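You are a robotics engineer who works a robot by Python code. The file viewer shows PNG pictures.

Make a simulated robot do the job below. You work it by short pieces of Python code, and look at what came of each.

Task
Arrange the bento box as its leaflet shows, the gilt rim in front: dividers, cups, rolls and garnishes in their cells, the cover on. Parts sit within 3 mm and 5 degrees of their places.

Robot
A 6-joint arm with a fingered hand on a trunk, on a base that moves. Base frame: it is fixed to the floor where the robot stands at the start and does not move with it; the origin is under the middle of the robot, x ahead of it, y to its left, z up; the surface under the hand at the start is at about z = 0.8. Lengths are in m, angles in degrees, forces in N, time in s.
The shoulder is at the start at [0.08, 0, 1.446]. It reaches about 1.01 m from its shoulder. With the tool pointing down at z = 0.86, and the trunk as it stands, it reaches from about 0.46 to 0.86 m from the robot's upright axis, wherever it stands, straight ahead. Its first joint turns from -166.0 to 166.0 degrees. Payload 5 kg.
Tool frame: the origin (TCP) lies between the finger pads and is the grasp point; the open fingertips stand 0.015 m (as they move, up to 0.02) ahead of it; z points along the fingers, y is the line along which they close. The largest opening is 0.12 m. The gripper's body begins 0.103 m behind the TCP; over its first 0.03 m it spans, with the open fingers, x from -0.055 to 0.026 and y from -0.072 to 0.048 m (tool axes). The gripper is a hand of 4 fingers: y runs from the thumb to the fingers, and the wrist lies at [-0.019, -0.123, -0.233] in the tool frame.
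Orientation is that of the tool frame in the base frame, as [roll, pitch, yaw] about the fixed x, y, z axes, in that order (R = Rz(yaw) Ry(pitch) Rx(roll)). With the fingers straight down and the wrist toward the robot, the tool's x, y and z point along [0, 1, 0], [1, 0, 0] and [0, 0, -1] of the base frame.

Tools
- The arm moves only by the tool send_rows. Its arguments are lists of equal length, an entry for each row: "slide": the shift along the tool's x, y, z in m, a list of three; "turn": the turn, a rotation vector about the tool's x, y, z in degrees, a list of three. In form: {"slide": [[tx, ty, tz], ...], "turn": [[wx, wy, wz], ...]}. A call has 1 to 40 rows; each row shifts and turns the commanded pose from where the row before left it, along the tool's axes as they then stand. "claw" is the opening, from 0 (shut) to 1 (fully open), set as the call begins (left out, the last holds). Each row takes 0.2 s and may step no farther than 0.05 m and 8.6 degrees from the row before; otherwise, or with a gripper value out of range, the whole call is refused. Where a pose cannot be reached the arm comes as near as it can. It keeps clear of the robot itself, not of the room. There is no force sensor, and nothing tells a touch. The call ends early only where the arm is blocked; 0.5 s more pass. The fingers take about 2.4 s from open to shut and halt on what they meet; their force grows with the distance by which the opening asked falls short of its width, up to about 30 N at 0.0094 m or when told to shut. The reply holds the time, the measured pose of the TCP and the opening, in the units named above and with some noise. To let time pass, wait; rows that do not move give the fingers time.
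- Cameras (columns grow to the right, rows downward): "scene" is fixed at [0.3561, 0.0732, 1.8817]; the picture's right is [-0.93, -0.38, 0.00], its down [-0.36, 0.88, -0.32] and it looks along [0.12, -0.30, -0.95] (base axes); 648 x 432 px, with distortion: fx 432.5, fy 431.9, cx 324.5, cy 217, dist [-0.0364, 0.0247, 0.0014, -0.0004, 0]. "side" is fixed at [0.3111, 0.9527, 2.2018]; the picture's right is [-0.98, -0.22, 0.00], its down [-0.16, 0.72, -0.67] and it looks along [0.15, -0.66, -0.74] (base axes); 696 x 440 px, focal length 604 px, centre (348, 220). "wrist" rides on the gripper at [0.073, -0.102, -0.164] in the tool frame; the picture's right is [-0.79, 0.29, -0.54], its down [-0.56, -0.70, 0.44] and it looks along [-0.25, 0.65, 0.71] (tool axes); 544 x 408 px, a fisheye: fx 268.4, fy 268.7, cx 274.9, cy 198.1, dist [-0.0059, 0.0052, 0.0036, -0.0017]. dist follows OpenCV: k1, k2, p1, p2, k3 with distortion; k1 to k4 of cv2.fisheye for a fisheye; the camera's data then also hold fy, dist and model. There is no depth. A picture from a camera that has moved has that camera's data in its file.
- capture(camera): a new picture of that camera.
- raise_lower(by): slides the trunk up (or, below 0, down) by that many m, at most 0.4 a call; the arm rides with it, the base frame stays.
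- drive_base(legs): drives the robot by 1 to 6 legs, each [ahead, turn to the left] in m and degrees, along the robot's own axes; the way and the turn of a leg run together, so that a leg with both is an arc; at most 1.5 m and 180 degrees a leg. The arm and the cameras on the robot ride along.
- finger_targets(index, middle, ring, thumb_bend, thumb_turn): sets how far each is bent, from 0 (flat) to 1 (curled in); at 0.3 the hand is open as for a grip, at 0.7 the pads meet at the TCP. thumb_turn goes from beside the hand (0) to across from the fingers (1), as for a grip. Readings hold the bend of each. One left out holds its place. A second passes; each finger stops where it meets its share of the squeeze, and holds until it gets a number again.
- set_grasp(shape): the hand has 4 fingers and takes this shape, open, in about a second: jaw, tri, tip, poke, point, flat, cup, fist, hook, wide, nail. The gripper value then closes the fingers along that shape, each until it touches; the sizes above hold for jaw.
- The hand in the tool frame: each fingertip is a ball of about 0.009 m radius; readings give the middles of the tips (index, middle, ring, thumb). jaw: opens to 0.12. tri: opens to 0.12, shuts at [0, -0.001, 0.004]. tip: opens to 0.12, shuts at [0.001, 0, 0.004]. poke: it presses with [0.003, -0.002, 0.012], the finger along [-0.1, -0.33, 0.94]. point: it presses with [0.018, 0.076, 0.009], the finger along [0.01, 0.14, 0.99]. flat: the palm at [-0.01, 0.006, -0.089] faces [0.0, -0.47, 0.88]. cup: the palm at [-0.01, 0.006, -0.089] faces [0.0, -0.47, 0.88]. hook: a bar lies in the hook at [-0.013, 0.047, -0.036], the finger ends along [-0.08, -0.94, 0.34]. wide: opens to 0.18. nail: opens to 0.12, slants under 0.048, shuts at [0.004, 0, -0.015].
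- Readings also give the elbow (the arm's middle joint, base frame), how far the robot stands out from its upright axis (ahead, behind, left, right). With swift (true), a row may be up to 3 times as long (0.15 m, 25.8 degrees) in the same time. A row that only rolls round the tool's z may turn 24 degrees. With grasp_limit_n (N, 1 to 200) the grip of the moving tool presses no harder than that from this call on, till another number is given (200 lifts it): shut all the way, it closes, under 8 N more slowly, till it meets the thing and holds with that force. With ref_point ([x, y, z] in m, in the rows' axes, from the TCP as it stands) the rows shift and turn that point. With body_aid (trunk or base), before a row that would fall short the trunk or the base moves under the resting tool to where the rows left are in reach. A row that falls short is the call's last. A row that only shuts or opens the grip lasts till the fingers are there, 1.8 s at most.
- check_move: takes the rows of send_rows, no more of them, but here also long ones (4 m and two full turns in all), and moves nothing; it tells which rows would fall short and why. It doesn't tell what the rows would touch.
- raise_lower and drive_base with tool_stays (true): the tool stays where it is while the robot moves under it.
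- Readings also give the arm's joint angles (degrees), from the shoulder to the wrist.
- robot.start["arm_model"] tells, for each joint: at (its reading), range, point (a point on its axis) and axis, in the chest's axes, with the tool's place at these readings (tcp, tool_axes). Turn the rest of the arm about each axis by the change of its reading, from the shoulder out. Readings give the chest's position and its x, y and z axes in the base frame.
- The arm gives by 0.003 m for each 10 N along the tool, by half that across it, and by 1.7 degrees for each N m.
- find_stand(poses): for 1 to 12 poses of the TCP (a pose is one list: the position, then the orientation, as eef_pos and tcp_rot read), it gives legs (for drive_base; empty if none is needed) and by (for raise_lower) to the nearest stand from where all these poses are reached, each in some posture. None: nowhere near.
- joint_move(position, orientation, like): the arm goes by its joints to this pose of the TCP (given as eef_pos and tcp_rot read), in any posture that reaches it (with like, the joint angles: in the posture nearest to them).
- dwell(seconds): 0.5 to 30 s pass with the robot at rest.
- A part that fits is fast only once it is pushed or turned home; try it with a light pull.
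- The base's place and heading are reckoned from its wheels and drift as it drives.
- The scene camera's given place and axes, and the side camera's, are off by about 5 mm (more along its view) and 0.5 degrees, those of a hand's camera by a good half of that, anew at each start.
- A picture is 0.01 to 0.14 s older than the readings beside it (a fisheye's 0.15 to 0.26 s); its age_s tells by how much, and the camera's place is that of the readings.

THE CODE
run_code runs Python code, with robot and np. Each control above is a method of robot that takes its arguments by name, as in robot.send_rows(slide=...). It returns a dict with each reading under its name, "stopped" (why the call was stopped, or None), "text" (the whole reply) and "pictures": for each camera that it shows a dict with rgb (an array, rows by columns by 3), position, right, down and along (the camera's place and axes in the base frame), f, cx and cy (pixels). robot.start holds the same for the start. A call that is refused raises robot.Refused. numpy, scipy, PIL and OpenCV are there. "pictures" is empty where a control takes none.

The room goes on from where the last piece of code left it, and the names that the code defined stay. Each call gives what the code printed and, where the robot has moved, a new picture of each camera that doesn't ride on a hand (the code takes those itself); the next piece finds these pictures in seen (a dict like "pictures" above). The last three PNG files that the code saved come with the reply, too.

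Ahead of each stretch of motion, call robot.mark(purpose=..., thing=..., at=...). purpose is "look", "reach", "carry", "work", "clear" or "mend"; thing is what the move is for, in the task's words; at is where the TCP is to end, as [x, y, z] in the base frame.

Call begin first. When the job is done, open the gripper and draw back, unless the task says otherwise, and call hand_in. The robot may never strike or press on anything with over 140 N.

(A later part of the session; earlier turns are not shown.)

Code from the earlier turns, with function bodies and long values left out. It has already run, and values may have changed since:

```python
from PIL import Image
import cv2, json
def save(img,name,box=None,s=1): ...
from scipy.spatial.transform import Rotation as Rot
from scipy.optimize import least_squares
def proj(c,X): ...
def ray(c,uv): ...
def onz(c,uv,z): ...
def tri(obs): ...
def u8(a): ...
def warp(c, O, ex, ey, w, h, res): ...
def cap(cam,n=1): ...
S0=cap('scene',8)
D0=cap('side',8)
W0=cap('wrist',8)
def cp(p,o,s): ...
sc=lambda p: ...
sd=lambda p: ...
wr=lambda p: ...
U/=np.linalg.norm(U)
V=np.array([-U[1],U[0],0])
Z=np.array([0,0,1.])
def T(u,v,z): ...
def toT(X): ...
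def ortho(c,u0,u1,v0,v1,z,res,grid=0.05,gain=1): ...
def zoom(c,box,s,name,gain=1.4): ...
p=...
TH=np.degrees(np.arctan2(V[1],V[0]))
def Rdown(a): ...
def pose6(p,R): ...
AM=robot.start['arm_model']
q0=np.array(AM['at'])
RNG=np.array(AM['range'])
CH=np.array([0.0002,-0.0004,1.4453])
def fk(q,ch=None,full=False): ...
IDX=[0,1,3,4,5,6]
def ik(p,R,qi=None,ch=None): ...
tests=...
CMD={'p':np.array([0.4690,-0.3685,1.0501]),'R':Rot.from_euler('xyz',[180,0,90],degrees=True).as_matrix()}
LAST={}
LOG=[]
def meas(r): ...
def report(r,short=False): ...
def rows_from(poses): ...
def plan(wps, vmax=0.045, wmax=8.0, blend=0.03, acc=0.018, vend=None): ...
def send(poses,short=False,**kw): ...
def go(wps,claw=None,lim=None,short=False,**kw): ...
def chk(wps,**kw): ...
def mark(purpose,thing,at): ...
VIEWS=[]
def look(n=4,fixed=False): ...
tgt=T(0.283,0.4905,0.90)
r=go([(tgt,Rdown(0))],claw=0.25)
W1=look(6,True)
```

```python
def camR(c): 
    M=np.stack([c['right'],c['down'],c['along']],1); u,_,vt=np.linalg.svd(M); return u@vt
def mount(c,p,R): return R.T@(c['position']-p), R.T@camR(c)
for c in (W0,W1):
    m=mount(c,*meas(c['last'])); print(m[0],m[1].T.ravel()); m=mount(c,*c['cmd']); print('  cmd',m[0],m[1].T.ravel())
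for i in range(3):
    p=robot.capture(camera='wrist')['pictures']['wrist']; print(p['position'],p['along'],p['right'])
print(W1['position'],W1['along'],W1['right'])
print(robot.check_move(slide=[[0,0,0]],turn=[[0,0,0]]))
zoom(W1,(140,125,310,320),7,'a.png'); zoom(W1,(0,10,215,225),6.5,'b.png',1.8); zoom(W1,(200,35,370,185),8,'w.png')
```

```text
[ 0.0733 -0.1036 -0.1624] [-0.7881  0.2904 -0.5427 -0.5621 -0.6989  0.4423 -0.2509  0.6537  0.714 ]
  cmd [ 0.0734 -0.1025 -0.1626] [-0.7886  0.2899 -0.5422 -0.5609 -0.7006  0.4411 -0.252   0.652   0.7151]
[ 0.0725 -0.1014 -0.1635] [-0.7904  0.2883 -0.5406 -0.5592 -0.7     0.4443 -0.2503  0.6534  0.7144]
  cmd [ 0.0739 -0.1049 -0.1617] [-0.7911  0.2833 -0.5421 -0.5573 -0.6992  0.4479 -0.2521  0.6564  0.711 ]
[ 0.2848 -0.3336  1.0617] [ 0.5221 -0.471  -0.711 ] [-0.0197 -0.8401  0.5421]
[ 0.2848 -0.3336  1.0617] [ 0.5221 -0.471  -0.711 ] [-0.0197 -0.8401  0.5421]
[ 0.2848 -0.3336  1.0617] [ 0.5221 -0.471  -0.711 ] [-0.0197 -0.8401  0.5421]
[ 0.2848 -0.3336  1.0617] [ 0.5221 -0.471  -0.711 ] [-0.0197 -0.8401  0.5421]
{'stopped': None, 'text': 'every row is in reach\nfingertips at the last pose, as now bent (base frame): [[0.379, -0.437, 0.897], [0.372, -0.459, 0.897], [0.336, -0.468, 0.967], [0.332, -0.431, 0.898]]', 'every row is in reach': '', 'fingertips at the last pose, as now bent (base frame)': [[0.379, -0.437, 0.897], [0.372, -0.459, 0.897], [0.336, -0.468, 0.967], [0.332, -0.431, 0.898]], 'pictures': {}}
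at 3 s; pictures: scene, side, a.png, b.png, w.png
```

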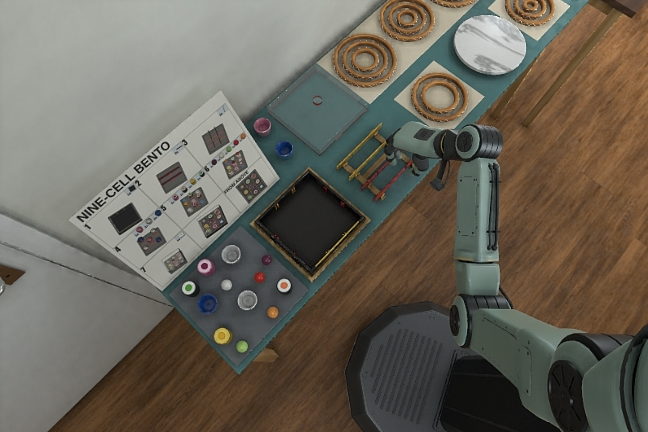

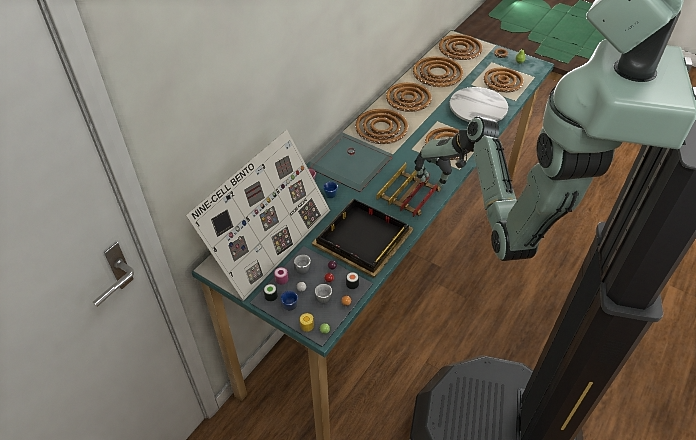

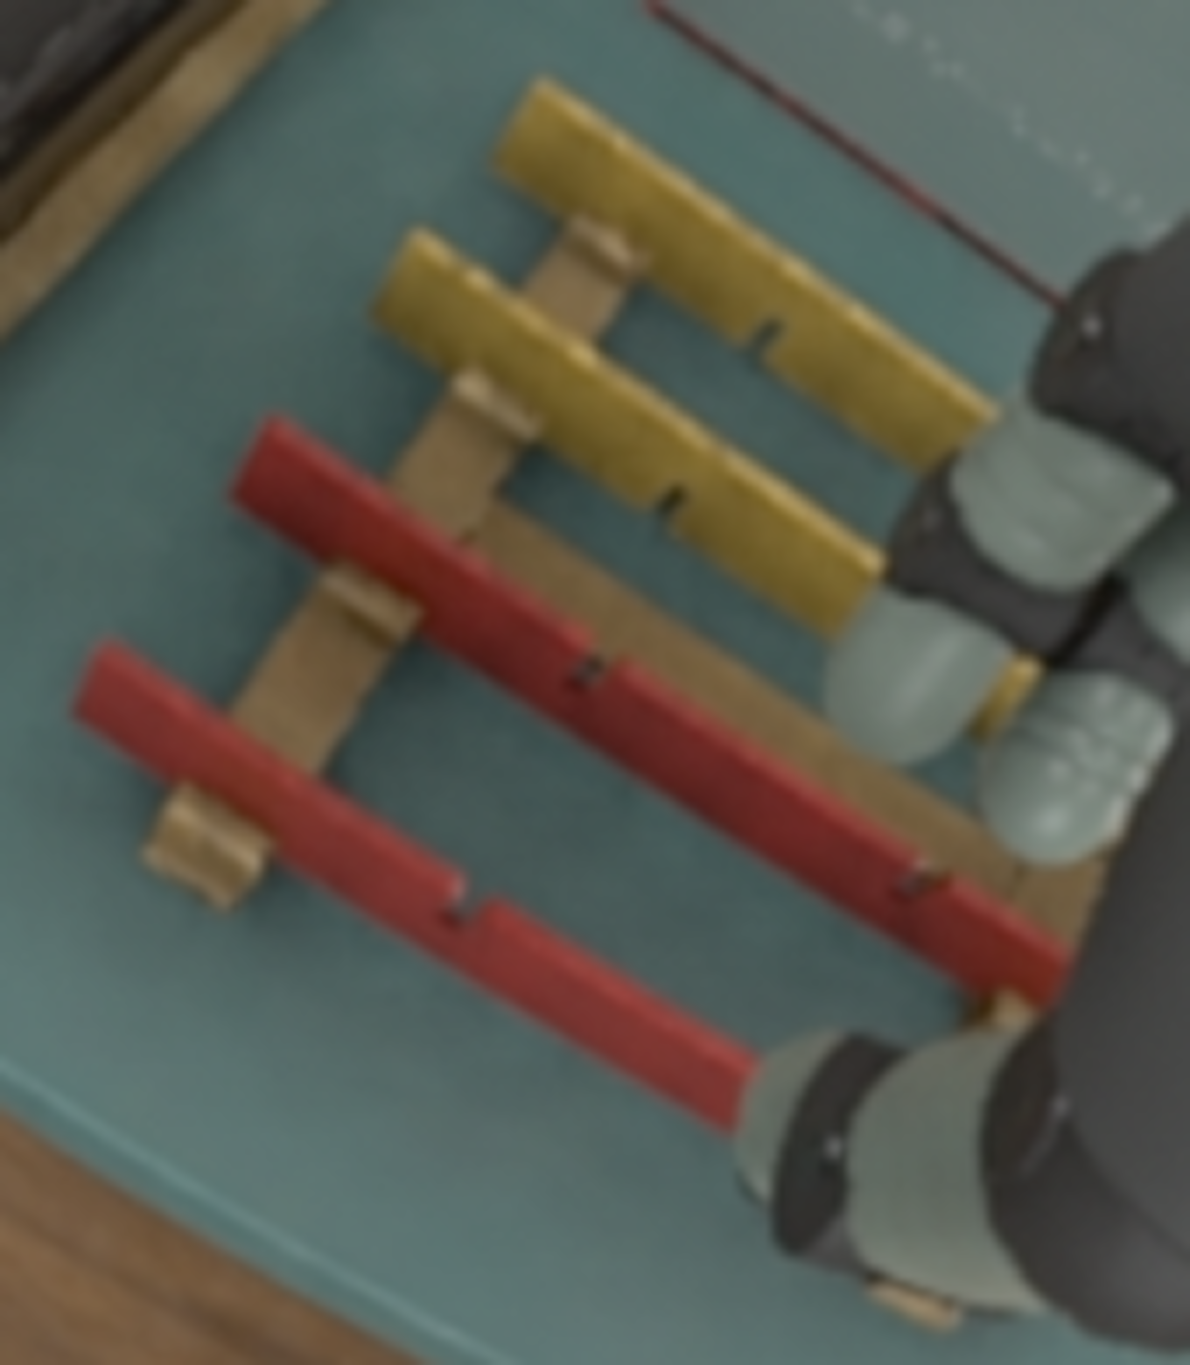

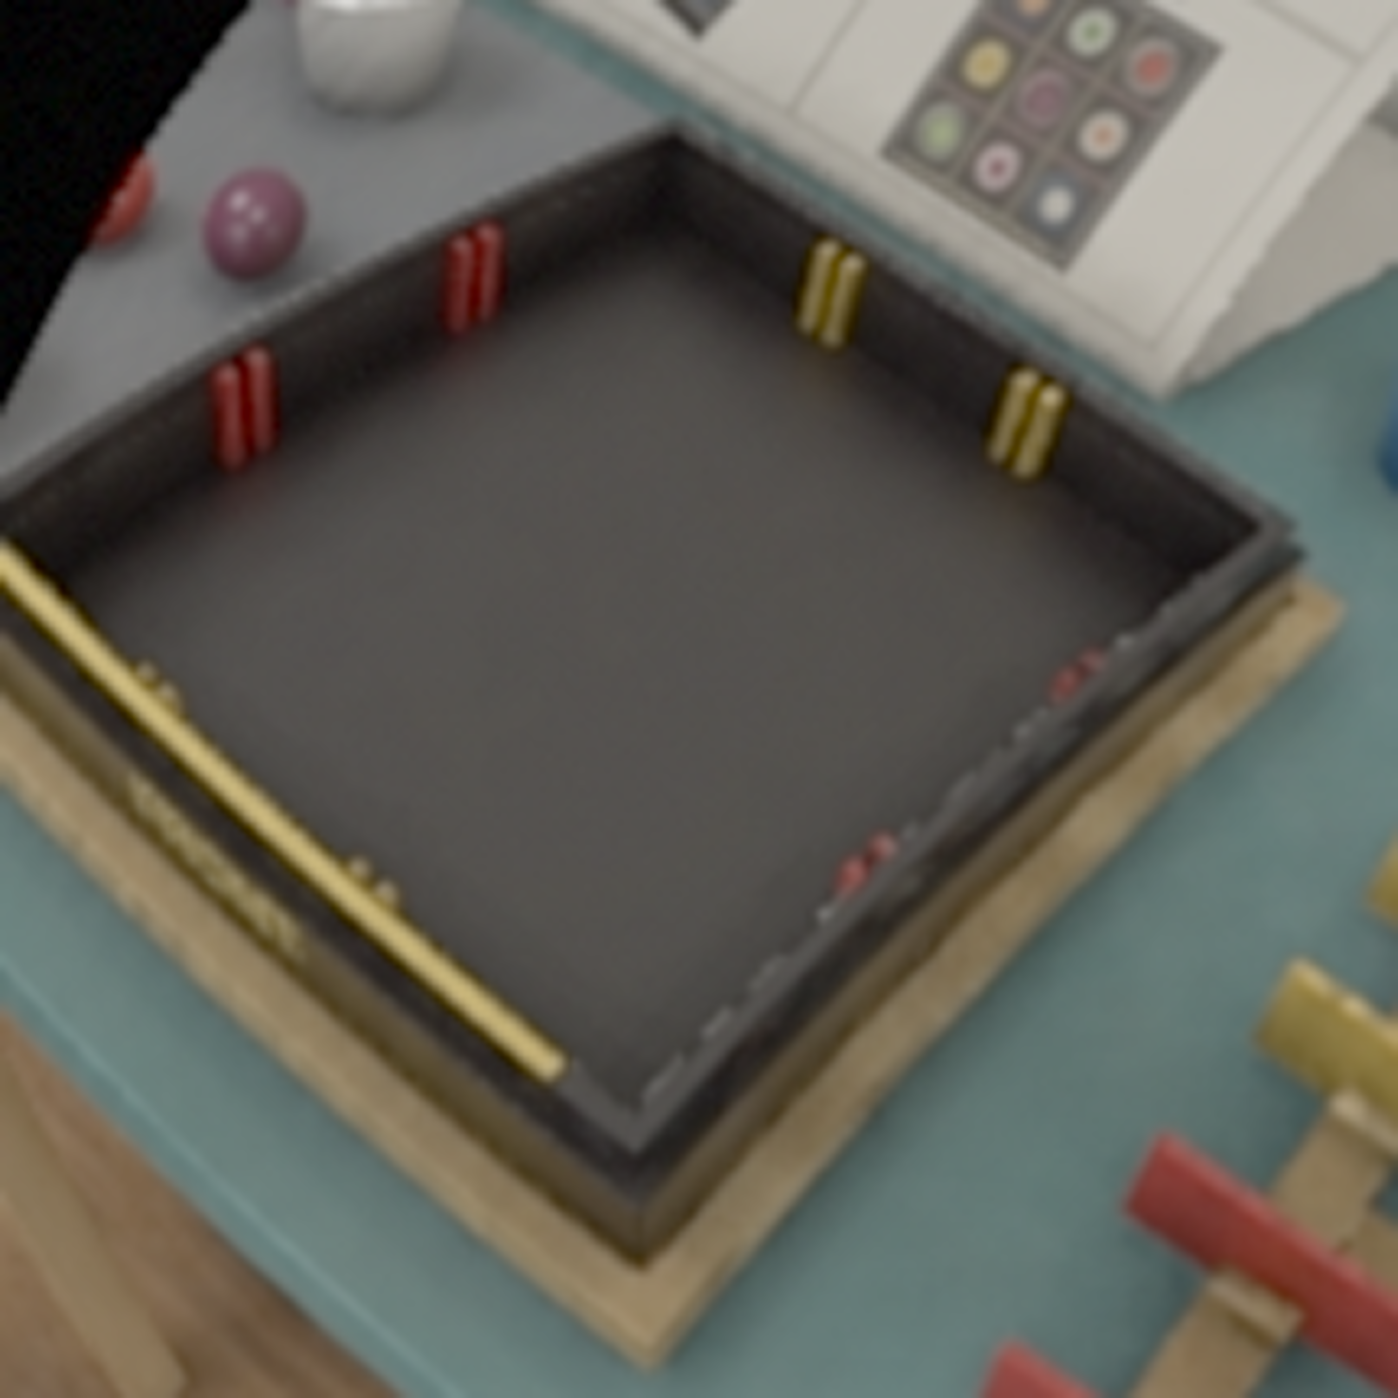

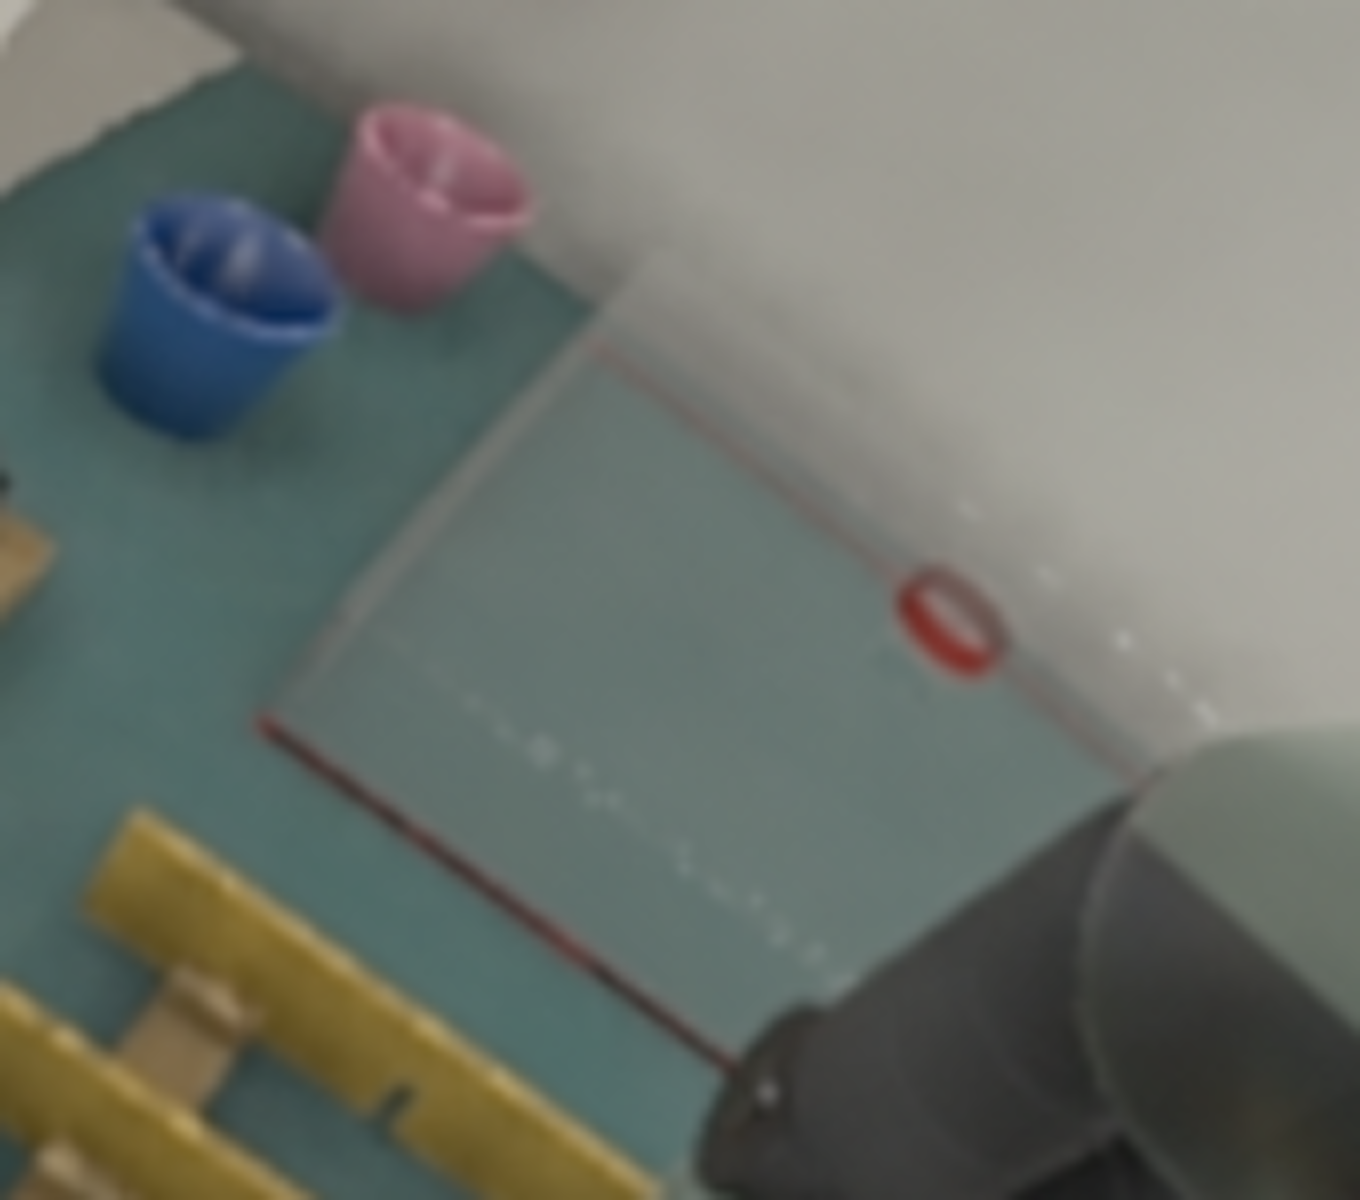

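```python
import time
w1a=lambda p:cp(p,(140,125),7); w1b=lambda p:cp(p,(0,10),6.5); w1w=lambda p:cp(p,(200,35),8)
w0b=lambda p:cp(p,(140,260),8); w0w=lambda p:cp(p,(35,130),7); d0=lambda p:cp(p,(300,130),9); s0=lambda p:cp(p,(150,50),4); w0f=lambda p:cp(p,(0,0),2)
PTS={
'gR':{'W1':w1b((558,1070)),'W0':w0w((578,1152)),'D':d0((935,878)),'S':s0((833,688))},
'gL':{'W0':w0w((172,485)),'D':d0((682,1185)),'S':s0((667,863))},
'purple':{'W1':w1b((255,223)),'W0':w0w((440,101)),'D':d0((292,1214)),'S':s0((467,840))},
'red':{'W0':w0f((159,262)),'D':sd((671,708)),'S':s0((438,909))},
'white':{'W0':w0f((177,196)),'D':sd((547,749)),'S':s0((306,939))},
'orange':{'W0':w0f((61,267)),'D':sd((749,812)),'S':s0((491,1050))},
'green':{'W0':w0f((34,192)),'D':sd((653,938)),'S':s0((368,1186))},
'salmon':{'W0':w0w((114,124)),'D':sd((776,706)),'S':s0((537,941))},
'cuc':{'W0':w0f((205,128)),'D':sd((405,760)),'S':s0((154,951))},
'pinkr':{'W0':wr((93,398)),'D':sd((454,685)),'S':s0((217,864))},
'yelr':{'W0':w0f((74,151)),'D':sd((569,894)),'S':s0((286,1142))},
'bBR':{'W1':w1b((1345,603)),'W0':w0w((1342,755)),'S':s0((635,468))},
'bFR':{'W1':w1b((652,1362)),'W0':w0w((617,1340)),'D':d0((1022,885)),'S':s0((882,682))},
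'bFL':{'W0':w0w((70,455)),'D':d0((668,1312)),'S':s0((647,930))},
'cov':{'W1':w1w((260,722)),'W0':w0f((491,521)),'D':d0((540,553)),'S':s0((679,421))},
'knob':{'W1':w1w((951,622)),'D':d0((461,192)),'S':s0((670,202))},
'blue':{'W1':w1w((237,265)),'W0':w0f((511,412)),'D':d0((277,512)),'S':s0((538,396))},
'pinkc':{'W1':w1w((445,166)),'S':s0((450,302))},
'lfS':{'W1':w1b((1103,135)),'W0':wr((555,786)),'S':sc((988,505))},
'lfW':{'W1':w1b((1055,203)),'W0':wr((518,824)),'S':sc((1008,532))},
'lfY':{'W1':w1b((986,62)),'W0':wr((490,702)),'S':sc((930,560))},
'lfP':{'W1':w1b((997,166)),'W0':wr((485,780)),'S':sc((977,559))},
'TR':{'S':sc((803,52)),'D':sd((477,45)),'W0':wr((1207,425))},
'r1L':{'W1':w1a((108,645)),'W0':w0b((158,600)),'D':d0((1030,745)),'S':s0((908,592))},
'r2L':{'W1':w1a((275,420)),'W0':w0b((342,442)),'D':d0((915,688))},
'y1L':{'W1':w1a((420,232)),'W0':w0b((515,290)),'D':d0((808,630))},
'y2L':{'W1':w1a((543,80)),'W0':w0b((672,143)),'D':d0((697,585))},
'r1R':{'D':d0((1275,435)),'W0':None},
'r2R':{'D':d0((1163,395)),'W0':w0b((1005,1090))},
'y1R':{'D':d0((1058,343)),'W0':w0b((1138,930))},
'y2R':{'D':d0((951,290)),'W0':w0b((1255,770))},
'r1n':{'W1':w1a((474,890)),'W0':w0b((405,855))},
'r2n':{'W1':w1a((605,655)),'W0':w0b((566,694))},
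'r2m':{'W1':w1a((935,868)),'W0':w0b((795,913))},
}
del PTS['r1R']
def corr(c,d):
    # d: shift (m) and rotation (rad) in camera axes
    Rc=camR(c); Rn=Rc@Rot.from_rotvec(d[3:]).as_matrix(); o=dict(c)
    o['position']=c['position']+Rc@d[:3]; o['right'],o['down'],o['along']=Rn.T; return o
C0={'W0':W0,'W1':W1,'S':S0,'D':D0}
names=list(PTS); X0=np.array([tri([(C0[k],v) for k,v in PTS[n].items()])[0] for n in names])
sg=np.r_[[.005]*3,[np.radians(.5)]*3]; sm=np.r_[[.002]*3,[np.radians(.3)]*3]; sv=np.r_[[.0004]*3,[np.radians(.05)]*3]
def cams(x): return {'S':corr(S0,x[0:6]*sg),'D':corr(D0,x[6:12]*sg),'W0':corr(W0,x[12:18]*sm+x[18:24]*sv),'W1':corr(W1,x[12:18]*sm+x[24:30]*sv)}
def res(x):
    C=cams(x); X=X0+x[30:].reshape(-1,3)*.001; r=[x[:30]]
    for n,Xi in zip(names,X):
        for k,v in PTS[n].items(): r.append((proj(C[k],Xi)-v)/0.35)
    return np.concatenate(r)
s=least_squares(res,np.zeros(30+3*len(names)),loss='soft_l1'); x=s.x
print(np.round(x[:30].reshape(5,6),2)); C=cams(x); X=X0+x[30:].reshape(-1,3)*.001
for n,Xi in zip(names,X): print(n,toT(Xi),{k:np.round(proj(C[k],Xi)-v,1).tolist() for k,v in PTS[n].items()})
```

```text
[[-0.82  0.21 -0.21  0.26  0.11  1.37]
 [ 0.62  0.51  0.05  0.28 -0.19 -0.13]
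 [ 1.07  0.93 -0.    0.15 -0.05 -0.15]
 [ 0.22  0.01  0.5  -0.34  1.48  1.84]
 [-0.07  0.13 -0.5   0.37 -1.53 -2.11]]
gR [0.1132 0.4833 0.8339] {'W1': [0.1, 0.0], 'W0': [-0.1, -0.3], 'D': [0.1, 0.1], 'S': [0.2, -0.2]}
gL [-0.0457  0.485   0.8357] {'W0': [0.0, 0.1], 'D': [0.1, -0.5], 'S': [-1.1, 0.4]}
purple [-0.1147  0.5902  0.8171] {'W1': [-0.4, -0.1], 'W0': [0.3, 0.3], 'D': [0.0, 0.1], 'S': [-0.1, -0.1]}
red [-0.1577  0.5719  0.8173] {'W0': [0.0, -0.1], 'D': [0.0, 0.2], 'S': [0.1, -0.1]}
white [-0.2268  0.6187  0.8176] {'W0': [-0.0, 0.0], 'D': [-0.0, -0.0], 'S': [-0.0, 0.0]}
orange [-0.1969  0.4866  0.8178] {'W0': [-0.1, 0.0], 'D': [-0.1, 0.0], 'S': [0.1, -0.1]}
green [-0.3031  0.4845  0.817 ] {'W0': [-0.2, 0.1], 'D': [-0.2, -0.1], 'S': [-0.0, -0.1]}
salmon [-0.1327  0.5082  0.8397] {'W0': [0.1, 0.0], 'D': [0.1, -0.1], 'S': [-0.2, 0.1]}
cuc [-0.2939  0.6756  0.8377] {'W0': [0.3, -0.2], 'D': [0.2, 0.3], 'S': [0.1, -0.0]}
pinkr [-0.2316  0.6863  0.8395] {'W0': [0.1, -0.0], 'D': [-0.0, 0.0], 'S': [0.1, 0.1]}
yelr [-0.3164  0.5339  0.8382] {'W0': [0.2, -0.1], 'D': [0.1, 0.1], 'S': [0.1, 0.0]}
bBR [0.1469 0.69   0.813 ] {'W1': [-0.2, 0.0], 'W0': [0.3, -0.1], 'S': [0.2, 0.0]}
bFR [0.1454 0.4665 0.8073] {'W1': [0.2, -0.2], 'W0': [-0.3, 0.3], 'D': [-0.2, 0.9], 'S': [0.2, -0.0]}
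bFL [-0.0779  0.4689  0.811 ] {'W0': [-0.0, -0.1], 'D': [0.2, 0.5], 'S': [0.0, -0.6]}
cov [0.1977 0.6963 0.8019] {'W1': [0.6, 0.1], 'W0': [-0.6, -0.8], 'D': [0.0, 0.1], 'S': [0.2, -0.1]}
knob [0.2985 0.7976 0.8551] {'W1': [-0.1, 0.0], 'D': [0.0, -0.2], 'S': [0.0, -0.0]}
blue [0.1345 0.7676 0.8362] {'W1': [-0.2, 0.2], 'W0': [0.2, -0.7], 'D': [0.2, -0.0], 'S': [0.1, -0.1]}
pinkc [0.1455 0.8638 0.8366] {'W1': [-0.1, -0.0], 'S': [0.0, -0.1]}
lfS [0.016  0.7499 0.8442] {'W1': [-0.1, -0.1], 'W0': [0.4, 0.2], 'S': [-0.0, 0.3]}
lfW [0.0163 0.7388 0.8268] {'W1': [-0.1, -0.1], 'W0': [0.1, 0.1], 'S': [-0.0, 0.1]}
lfY [-0.0257  0.7502  0.8443] {'W1': [-0.2, -0.0], 'W0': [0.3, 0.1], 'S': [0.0, 0.1]}
lfP [-0.0054  0.7404  0.8257] {'W1': [-0.2, -0.1], 'W0': [0.3, 0.1], 'S': [-0.0, 0.1]}
TR [0.0708 0.8781 1.0637] {'S': [-0.2, -0.3], 'D': [0.4, -0.2], 'W0': [-0.4, 0.0]}
r1L [0.1914 0.4928 0.8295] {'W1': [-0.1, 0.0], 'W0': [0.1, 0.6], 'D': [-0.6, -1.0], 'S': [-1.7, 1.1]}
r2L [0.1919 0.5386 0.8282] {'W1': [-0.1, 0.0], 'W0': [0.0, 0.1], 'D': [-0.5, -0.3]}
y1L [0.1925 0.5826 0.8305] {'W1': [0.1, -0.1], 'W0': [-0.1, 0.2], 'D': [-0.4, 0.1]}
y2L [0.1924 0.6282 0.8296] {'W1': [-0.2, -0.0], 'W0': [0.1, 0.2], 'D': [-0.3, -0.4]}
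r2R [0.3792 0.5394 0.8209] {'D': [-0.1, -0.0], 'W0': [-0.0, 0.0]}
y1R [0.3798 0.5843 0.8238] {'D': [0.0, 0.0], 'W0': [0.0, -0.0]}
y2R [0.3764 0.6274 0.8304] {'D': [0.4, 0.2], 'W0': [0.1, -0.1]}
r1n [0.2515 0.493  0.8287] {'W1': [0.4, 0.0], 'W0': [-0.8, -0.2]}
r2n [0.2523 0.5365 0.8295] {'W1': [0.2, 0.0], 'W0': [-0.2, -0.1]}
r2m [0.3142 0.5367 0.8294] {'W1': [0.1, 0.0], 'W0': [-0.2, -0.1]}
at 3 s; pictures: none, as the robot has not moved
```

```python
def gam(im,g): return u8(255*(np.clip(im,0,255)/255.)**(1/g))
def face(c,O,ex,w,z0,z1,res,g=1.8,a0=0):
    im=np.ascontiguousarray(gam(warp(c,O*[1,1,0]+Z*z1,ex,-Z,w,z1-z0,res),g))
    for a in np.arange(np.ceil(a0/.01)*.01,a0+w,.01):
        x=int(round((a-a0)/res)); cv2.line(im,(x,0),(x,8),(255,255,0),1); cv2.putText(im,'%.2f'%a,(x-15,20),0,0.35,(255,255,0),1)
    for z in np.arange(np.ceil(z0/.01)*.01,z1,.01):
        y=int(round((z1-z)/res)); cv2.line(im,(0,y),(8,y),(255,255,0),1); cv2.putText(im,'%.2f'%z,(10,y+4),0,0.35,(255,255,0),1)
    return im
ims=[face(C[k],T(-0.07,0.668,0),U,0.21,0.795,0.845,0.00015,a0=-0.07) for k in ('W0','W1')]+[face(C[k],T(-0.055,0.475,0),V,0.21,0.795,0.845,0.00015,a0=0.475) for k in ('W0','W1')]
Image.fromarray(np.vstack(ims)).save('a.png')
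ims=[face(C['W1'],T(0.18,v,0),U,0.21,0.795,0.845,0.00015,a0=0.18,g=1.3) for v in (0.491,0.536,0.581,0.626)]
Image.fromarray(np.vstack(ims)).save('b.png')
Image.fromarray(np.hstack([ortho(C[k],-0.085,0.155,0.46,0.70,0.834,0.0003,0.02,2) for k in ('W0','W1')])).save('w.png')
```

```text
at 3 s; pictures: a.png, b.png, w.png
```

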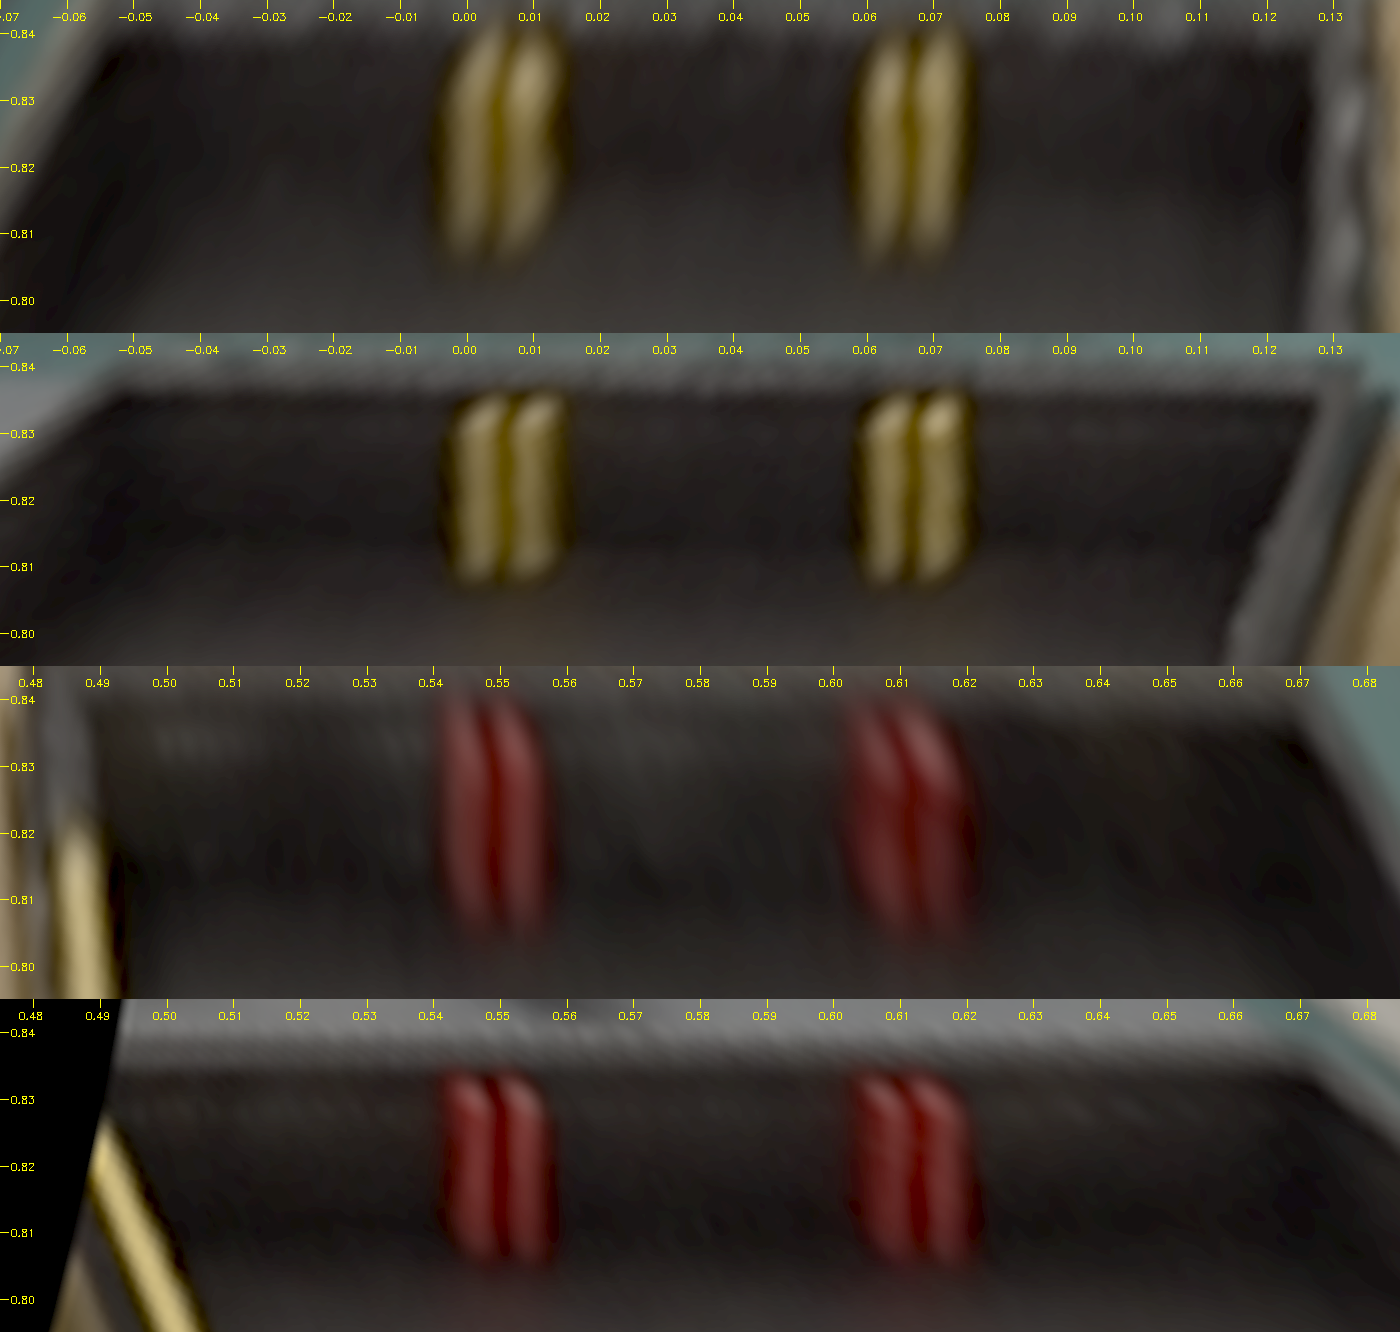

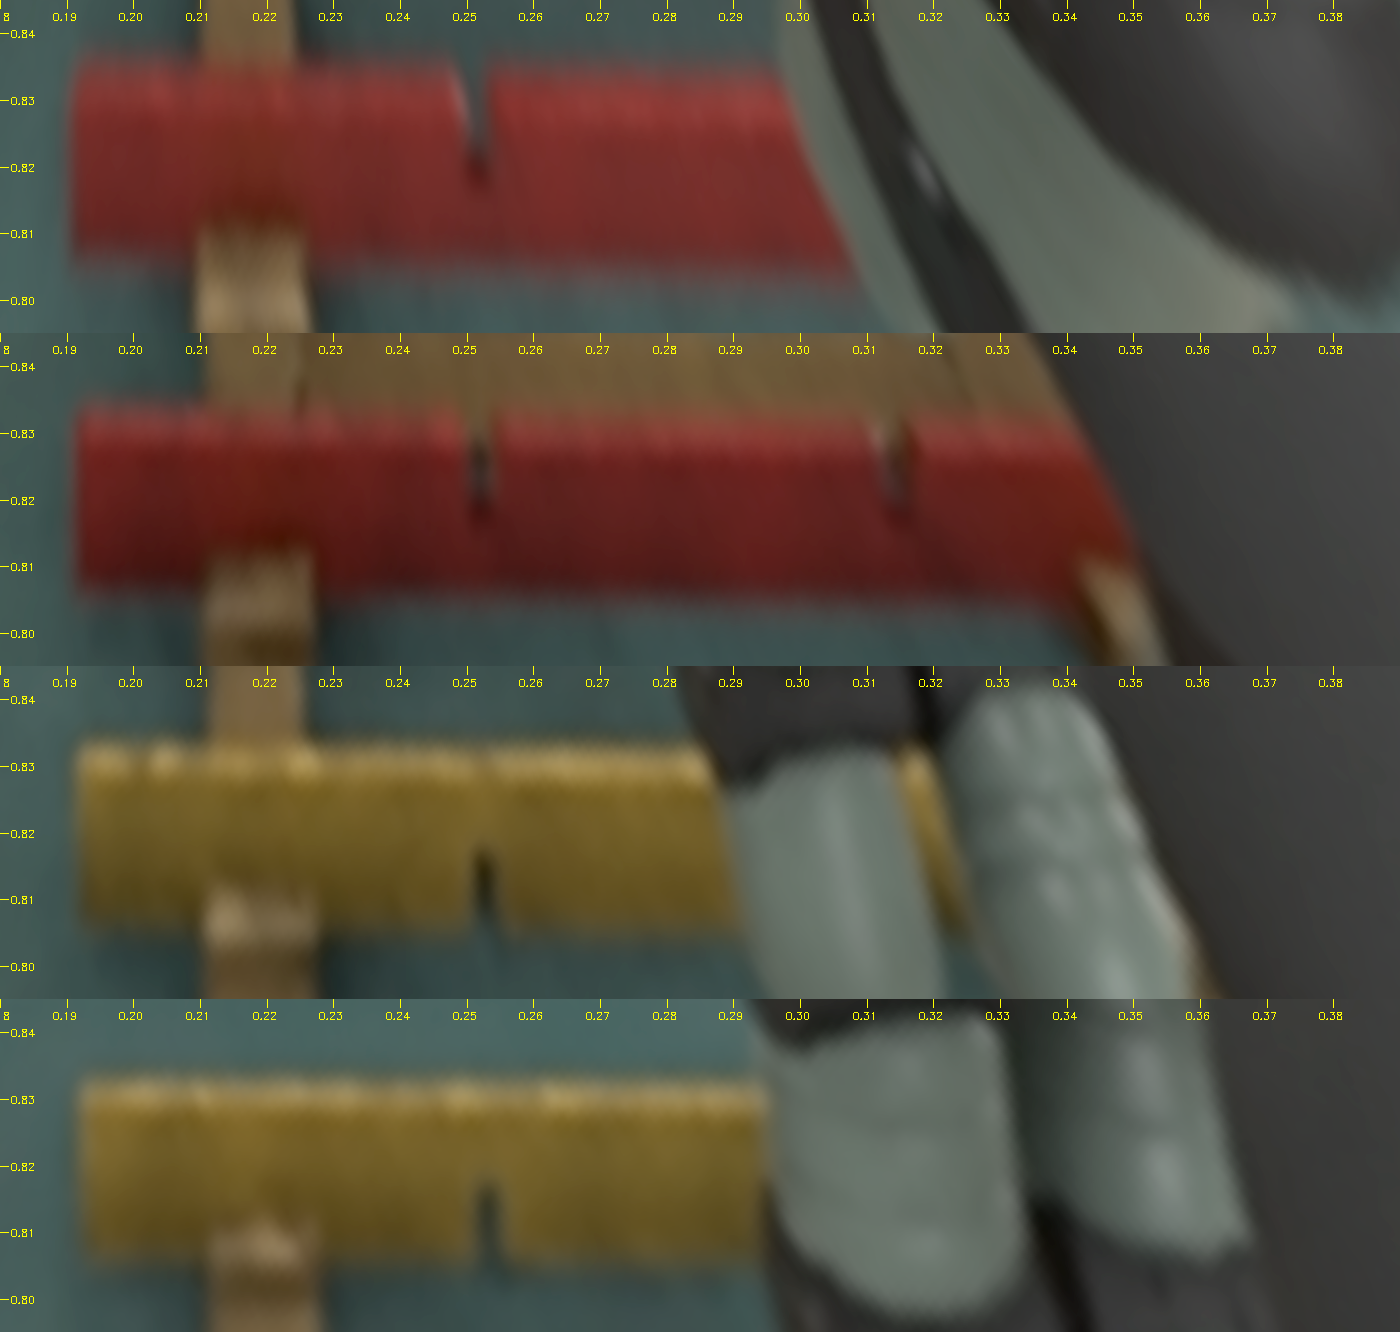

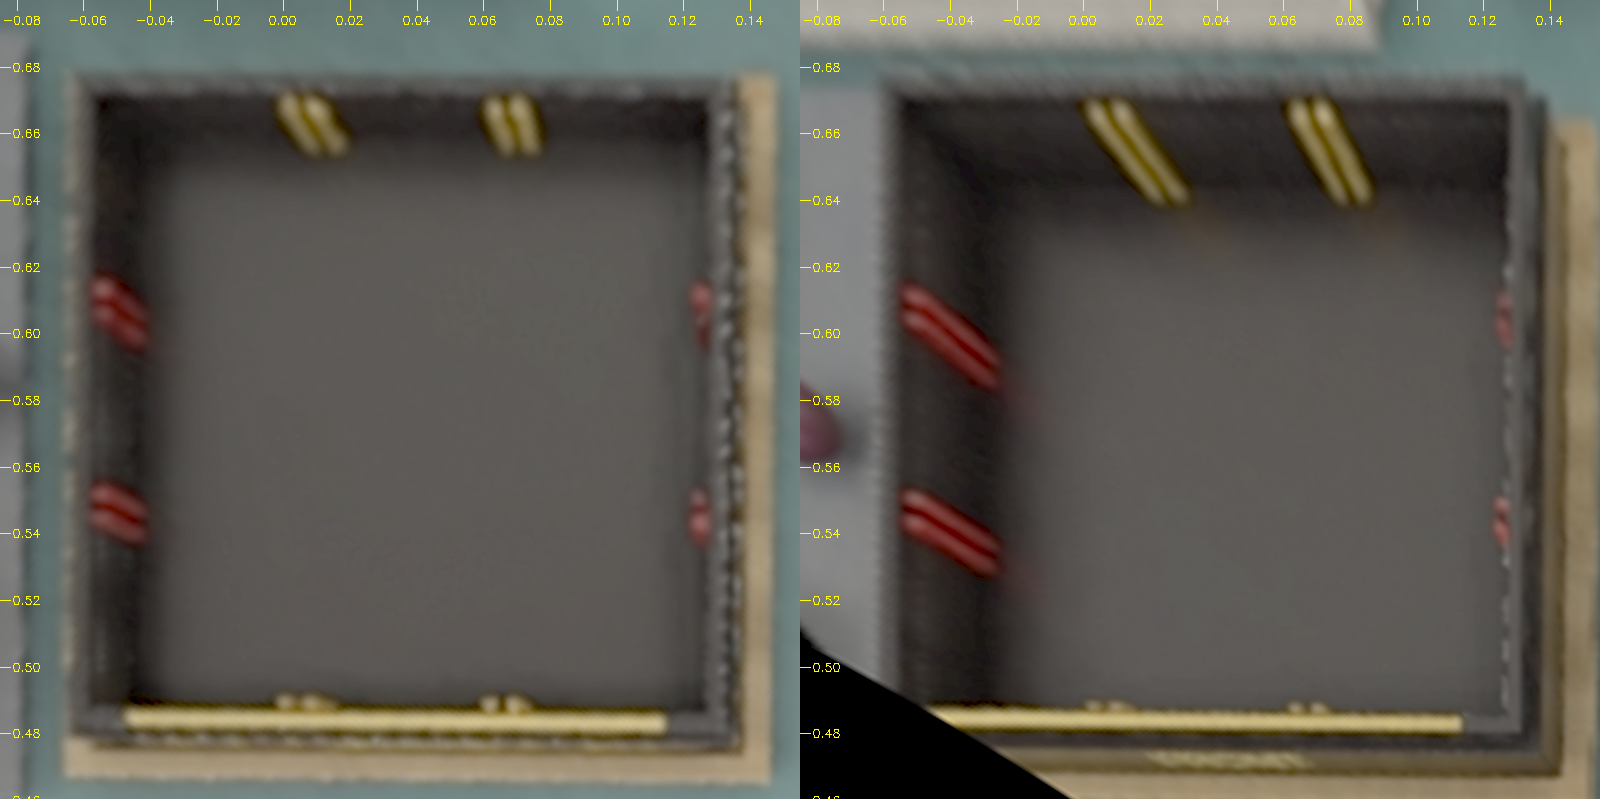

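```python
open('fit.py','w').write('''
import numpy as np, cv2
from scipy.spatial.transform import Rotation as Rot
from scipy.ndimage import gaussian_filter
SS=4
def cbox(lo,hi,R,t,name,cuts=()):
    lo=np.minimum(lo,hi)+0.; 
    N=[[1,0,0],[-1,0,0],[0,1,0],[0,-1,0],[0,0,1],[0,0,-1]]; D=[hi[0],-lo[0],hi[1],-lo[1],hi[2],-lo[2]]
    for n,p in cuts:
        n=np.array(n,float); n/=np.linalg.norm(n); N.append(n); D.append(n@np.array(p))
    N=np.array(N,float)@R.T; D=np.array(D)+N@t
    c=(np.array(lo)+hi)/2; h=(np.array(hi)-lo)/2
    return dict(N=N,D=D,name=name,c=R@c+t,r=np.linalg.norm(h),h=h,R=R)
def cast(prims,o,d):
    n=len(d); best=np.full(n,1e9); lab=np.zeros(n,int); names=['bg']
    dm=d.mean(0); dm/=np.linalg.norm(dm); cone=np.arccos(np.clip((d@dm).min(),-1,1))
    for p in prims:
        L=np.linalg.norm(p['c']-o); m=cone*(L+p['r'])*1.05
        # slab test of the middle ray on the grown box
        ol=p['R'].T@(o-p['c']); dl=p['R'].T@dm; dl=np.where(abs(dl)<1e-9,1e-9,dl)
        a=(-p['h']-m-ol)/dl; b=(p['h']+m-ol)/dl
        if np.minimum(a,b).max()>np.maximum(a,b).min(): continue
        nd=d@p['N'].T; t=(p['D']-p['N']@o)/np.where(abs(nd)<1e-12,1e-12,nd)
        te=np.where(nd<0,t,-1e9); k=te.argmax(1); t0=te[np.arange(n),k]; t1=np.where(nd>=0,t,1e9).min(1)
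        hit=(t0<t1)&(t0>0)&(t0<best-1e-7)
        if not hit.any(): continue
        ids=[]
        for j in range(len(p['D'])):
            nm=(p['name'],j)
            if nm not in names: names.append(nm)
            ids.append(names.index(nm))
        best[hit]=t0[hit]; lab[hit]=np.array(ids)[k[hit]]
    return lab,names
def ycc(rgb):
    r,g,b=rgb[...,0],rgb[...,1],rgb[...,2]; y=.299*r+.587*g+.114*b
    return np.stack([y,.564*(b-y),.713*(r-y)],-1)
def rgb_of(a):
    y,cb,cr=a[...,0],a[...,1],a[...,2]
    return np.stack([y+1.403*cr,y-.344*cb-.714*cr,y+1.773*cb],-1)
_J=np.random.RandomState(0).rand(400,400,2)-.5
def tile(c,prims,X,h,proj,ray,sig=(0.8,1.2),mask=None,shift=(0,0),ctr=None):
    p=proj(c,X) if ctr is None else ctr; x0,y0=int(round(p[0])),int(round(p[1])); H,W=c['rgb'].shape[:2]
    if x0-h<0 or y0-h<0 or x0+h>=W or y0+h>=H: return None
    m=4; n=2*(h+m)+1; g=(np.arange(n*SS)+.5)/SS-.5-(h+m)
    uu,vv=np.meshgrid(g+x0-shift[0],g+y0-shift[1]); uv=np.stack([uu,vv],-1)+_J[:n*SS,:n*SS]/SS
    lab,names=cast(prims,c['position'],ray(c,uv)); lab=lab.reshape(n*SS,n*SS)
    ids=[i for i in np.unique(lab)]
    cov=np.stack([(lab==i).astype(np.float32).reshape(n,SS,n,SS).mean((1,3)) for i in ids],-1)
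    img=ycc(c['rgb'][y0-h:y0+h+1,x0-h:x0+h+1].astype(float)); k=2*h+1
    yy,xx=np.mgrid[-h:h+1,-h:h+1]/h; w=np.exp(-(xx**2+yy**2)**2*1.2)
    if mask is not None:
        w=w*mask[y0-h:y0+h+1,x0-h:x0+h+1]
        if w[h,h]<.5: return None
    w=w.ravel(); res=[];Js=[];syn=[]
    for ch in range(3):
        s=sig[0] if ch==0 else sig[1]
        B=np.stack([cv2.GaussianBlur(cov[...,i],(0,0),s) for i in range(len(ids))],-1)
        Bx=(np.roll(B,-1,1)-np.roll(B,1,1))/2; By=(np.roll(B,-1,0)-np.roll(B,1,0))/2
        B,Bx,By=[a[m:-m,m:-m].reshape(k*k,-1) for a in (B,Bx,By)]
        big=np.where(B.mean(0)>.12)[0]
        A=np.hstack([B]+[B[:,big]*q.reshape(-1,1) for q in (xx,yy)])*w[:,None]
        y=img[...,ch].ravel(); mu=y.mean(); reg=np.r_[np.full(len(ids),2e-3),np.full(2*len(big),.3)]
        G=np.linalg.inv(A.T@A+np.diag(reg)); co=G@(A.T@((y-mu)*w)); r=(y-mu)*w-A@co
        J=-np.stack([Bx@co[:len(ids)],By@co[:len(ids)]],-1)*w[:,None]; J=J-A@(G@(A.T@J))
        wt=1 if ch==0 else 1.2
        res.append(r*wt);Js.append(J*wt); syn.append((np.hstack([B]+[B[:,big]*q.reshape(-1,1) for q in (xx,yy)])@co+mu).reshape(k,k))
    r=np.concatenate(res); J=np.concatenate(Js); Hm=J.T@J
    d=np.linalg.solve(Hm+np.eye(2)*(0.02*np.trace(Hm)+1e-6),J.T@r)
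    return dict(p=p,d=d,H=Hm,ss=float(r@r),rms=float(np.sqrt(r@r/(w@w))),img=rgb_of(img),syn=rgb_of(np.stack(syn,-1)),r=r)
''')
import importlib, sys; sys.path.insert(0,'.'); import fit; importlib.reload(fit)
RT=np.stack([U,V,Z],1)
def Rz(a): return Rot.from_euler('z',a,degrees=True).as_matrix()
G=dict(bu=0.0345,bv=0.5785,bth=-0.3,hi=0.0925,tw=0.004,zt=0.8335,zf=0.809,pitch=0.062,gap=0.004,rw=0.003,rd=0.005,zr=0.8325,rc=0.0015,gl=0.080,gw=0.0042,gv=0.0945,ho=0.100,zl=0.827,L=0.183,Hh=0.023,th=0.003,nw=0.0036,nc=0.0015,zb=0.808,hb=0.112)
def boxframe(G): return RT@Rz(G['bth']),T(G['bu'],G['bv'],0)
def B(G,x,y,z): R,t=boxframe(G); return R@np.array([x,y,z])+t
def boxprims(G):
    R,t=boxframe(G); P=[]; hi,tw,zt=G['hi'],G['tw'],G['zt']; A=np.array
    P.append(fit.cbox(A([-G['hb'],-G['hb'],0.801]),A([G['hb'],G['hb'],G['zb']]),R,t,'board'))
    P.append(fit.cbox(A([-hi,-hi,0.803]),A([hi,hi,G['zf']]),R,t,'floor'))
    for k in range(4):
        Rk=R@Rz(90*k)
        P.append(fit.cbox(A([-hi-tw,hi,0.803]),A([hi+tw,hi+tw,zt]),Rk,t,'wall%d'%k))
        P.append(fit.cbox(A([-G['ho'],hi+tw,0.803]),A([G['ho'],G['ho'],G['zl']]),Rk,t,'ledge%d'%k))
        for s in (-1,1):
            for e in (-1,1):
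                a=s*G['pitch']/2+e*G['gap']/2; b=a+e*G['rw']
                P.append(fit.cbox(A([min(a,b),hi-G['rd'],G['zf']]),A([max(a,b),hi,G['zr']]),Rk,t,'rib%d%d'%(k,e),[((-e,0,.6),(a+e*G['rc'],0,G['zr']))]))
    P.append(fit.cbox(A([-G['gl'],-G['gv']-G['gw']/2,zt]),A([G['gl'],-G['gv']+G['gw']/2,zt+.0005]),R,t,'gilt'))
    return P
def boxanchors(G):
    R,t=boxframe(G); A={}
    for k in range(4):
        Rk=R@Rz(90*k)
        for s in (-1,1):
            A['ribT%d%+d'%(k,s)]=(Rk@[s*G['pitch']/2,G['hi']-G['rd']/2,G['zr']-.002]+t,.011)
            A['ribB%d%+d'%(k,s)]=(Rk@[s*G['pitch']/2,G['hi']-G['rd'],G['zf']+.003]+t,.011)
        for a in (-.06,0,.06):
            if k!=2: A['rim%d%+.2f'%(k,a)]=(Rk@[a,G['hi'],G['zt']]+t,.006)
    for a in (-1,-.7,0,.7,1): A['gilt%+.1f'%a]=(R@[a*G['gl'],-G['gv'],G['zt']+.0005]+t,.008)
    return A
def divframe(d): # d: u,v,z (centre), rx,ry,rz (deg, table axes), yaw0
    return RT@Rot.from_rotvec(d[3:6],degrees=True).as_matrix()@Rz(d[6] if len(d)>6 else 0),T(*d[:3])
def divprims(G,d,red,name):
    R,t=divframe(d); L,H,th,p,nw,nc=G['L']/2,G['Hh']/2,G['th']/2,G['pitch']/2,G['nw']/2,G['nc']; A=np.array; s=1 if red else -1
    zl,zh=(0,H) if red else (-H,0); P=[fit.cbox(A([-L,-th,-H if red else 0]),A([L,th,0 if red else H]),R,t,name)]
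    for a,b in ((-L,-p-nw),(-p+nw,p-nw),(p+nw,L)):
        cuts=[((-1,0,s*.5),(a+nc if a>-L else a-.01,0,s*H)),((1,0,s*.5),(b-nc if b<L else b+.01,0,s*H))]
        P.append(fit.cbox(A([a,-th,zl]),A([b,th,zh]),R,t,name,cuts))
    return P
def divanchors(G,d,red,name):
    R,t=divframe(d); L,H,p=G['L']/2,G['Hh']/2,G['pitch']/2; s=1 if red else -1; A={}
    for x in (-1,1):
        for z in (-1,1):
            A[name+'c%+d%+d'%(x,z)]=(R@[x*L,0,z*H]+t,.006)
            A[name+'e%+d%+d'%(x,z)]=(R@[x*.048,0,z*H]+t,.006)
        A[name+'n%+d'%x]=(R@[x*p,0,s*H*.55]+t,.007)
    for z in (-1,1): A[name+'m%+d'%z]=(R@[0,0,z*H]+t,.006)
    return A
DV={'r1':np.array([.2828,.4915,.818,0,0,-.3]),'r2':np.array([.2833,.5365,.818,0,0,-.3]),'y1':np.array([.2838,.5815,.818,0,0,-.3]),'y2':np.array([.2843,.6265,.818,0,0,-.3])}
def allprims(G,DV): return boxprims(G)+sum([divprims(G,d,k[0]=='r',k) for k,d in DV.items()],[])
def allanch(G,DV):
    A=boxanchors(G)
    for k,d in DV.items(): A.update(divanchors(G,d,k[0]=='r',k))
    return A
def polymask(c,polys,s=1):
    m=np.ones(c['rgb'].shape[:2],np.float32)
    for p in polys: cv2.fillPoly(m,[np.round(np.array(p)/s).astype(np.int32)],0)
    if c.get('model')=='fisheye':
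        yy,xx=np.mgrid[:m.shape[0],:m.shape[1]]; m[np.hypot(xx-c['cx'],yy-c['cy'])>296]=0
    return m
W0['mask']=polymask(W0,[[(445,705),(447,660),(480,605),(540,570),(580,480),(540,380),(690,245),(1088,380),(1088,816),(950,816),(950,700),(700,610),(620,660),(560,700),(490,715)]],2)
W1['mask']=polymask(W1,[[(605,740),(612,685),(660,672),(720,668),(728,630),(690,615),(690,590),(640,580),(640,535),(680,470),(730,400),(860,310),(1360,480),(1360,1020),(1180,900),(1000,660),(800,800),(660,790)]],2.5)
S1=W1['S']; D1=W1['D']
def tiles(c,prims,A,only=None):
    out={}; sig=c.get('sig',(0.8,1.3) if c.get('model')=='fisheye' else (0.5,1.1))
    for k,(X,sz) in A.items():
        if only and not any(k.startswith(o) for o in only): continue
        dist=np.linalg.norm(X-c['position']); h=int(np.clip(round(sz/dist*c['f']),4,14))
        if k.startswith('rib'):
            lab,nm=fit.cast(prims,c['position'],ray(c,proj(c,X)+np.array([[0,0],[1,0],[-1,0],[0,1],[0,-1],[2,2],[-2,-2],[2,-2],[-2,2]])))
            if not any(nm[l][0].startswith('rib') for l in lab if l): continue
        t=fit.tile(c,prims,X,h,proj,ray,sig,c.get('mask'))
        if t: t['h']=h; out[k]=t
    return out
def sheet(ts,name,n=12):
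    ims=[]
    for k,t in ts.items():
        a=np.vstack([cv2.resize(gam(t[q],1.6),(110,110),interpolation=cv2.INTER_CUBIC) for q in ('img','syn')]); a=np.ascontiguousarray(a)
        cv2.putText(a,k,(1,10),0,.38,(255,255,255),1); cv2.putText(a,'%.1f %.1f|%.1f'%(*t['d'],t['rms']),(1,215),0,.38,(255,255,255),1); ims.append(np.pad(a,((2,2),(2,2),(0,0))))
    while len(ims)%n: ims.append(ims[0]*0)
    Image.fromarray(np.vstack([np.hstack(ims[i:i+n]) for i in range(0,len(ims),n)])).save(name)
C=cams(x); t0=time.time()
ts=tiles(C['W1'],allprims(G,DV),allanch(G,DV)); print(time.time()-t0,len(ts)); sheet(ts,'a.png',13)
```

```text
0.834855318069458 55
at 3 s; pictures: a.png
```

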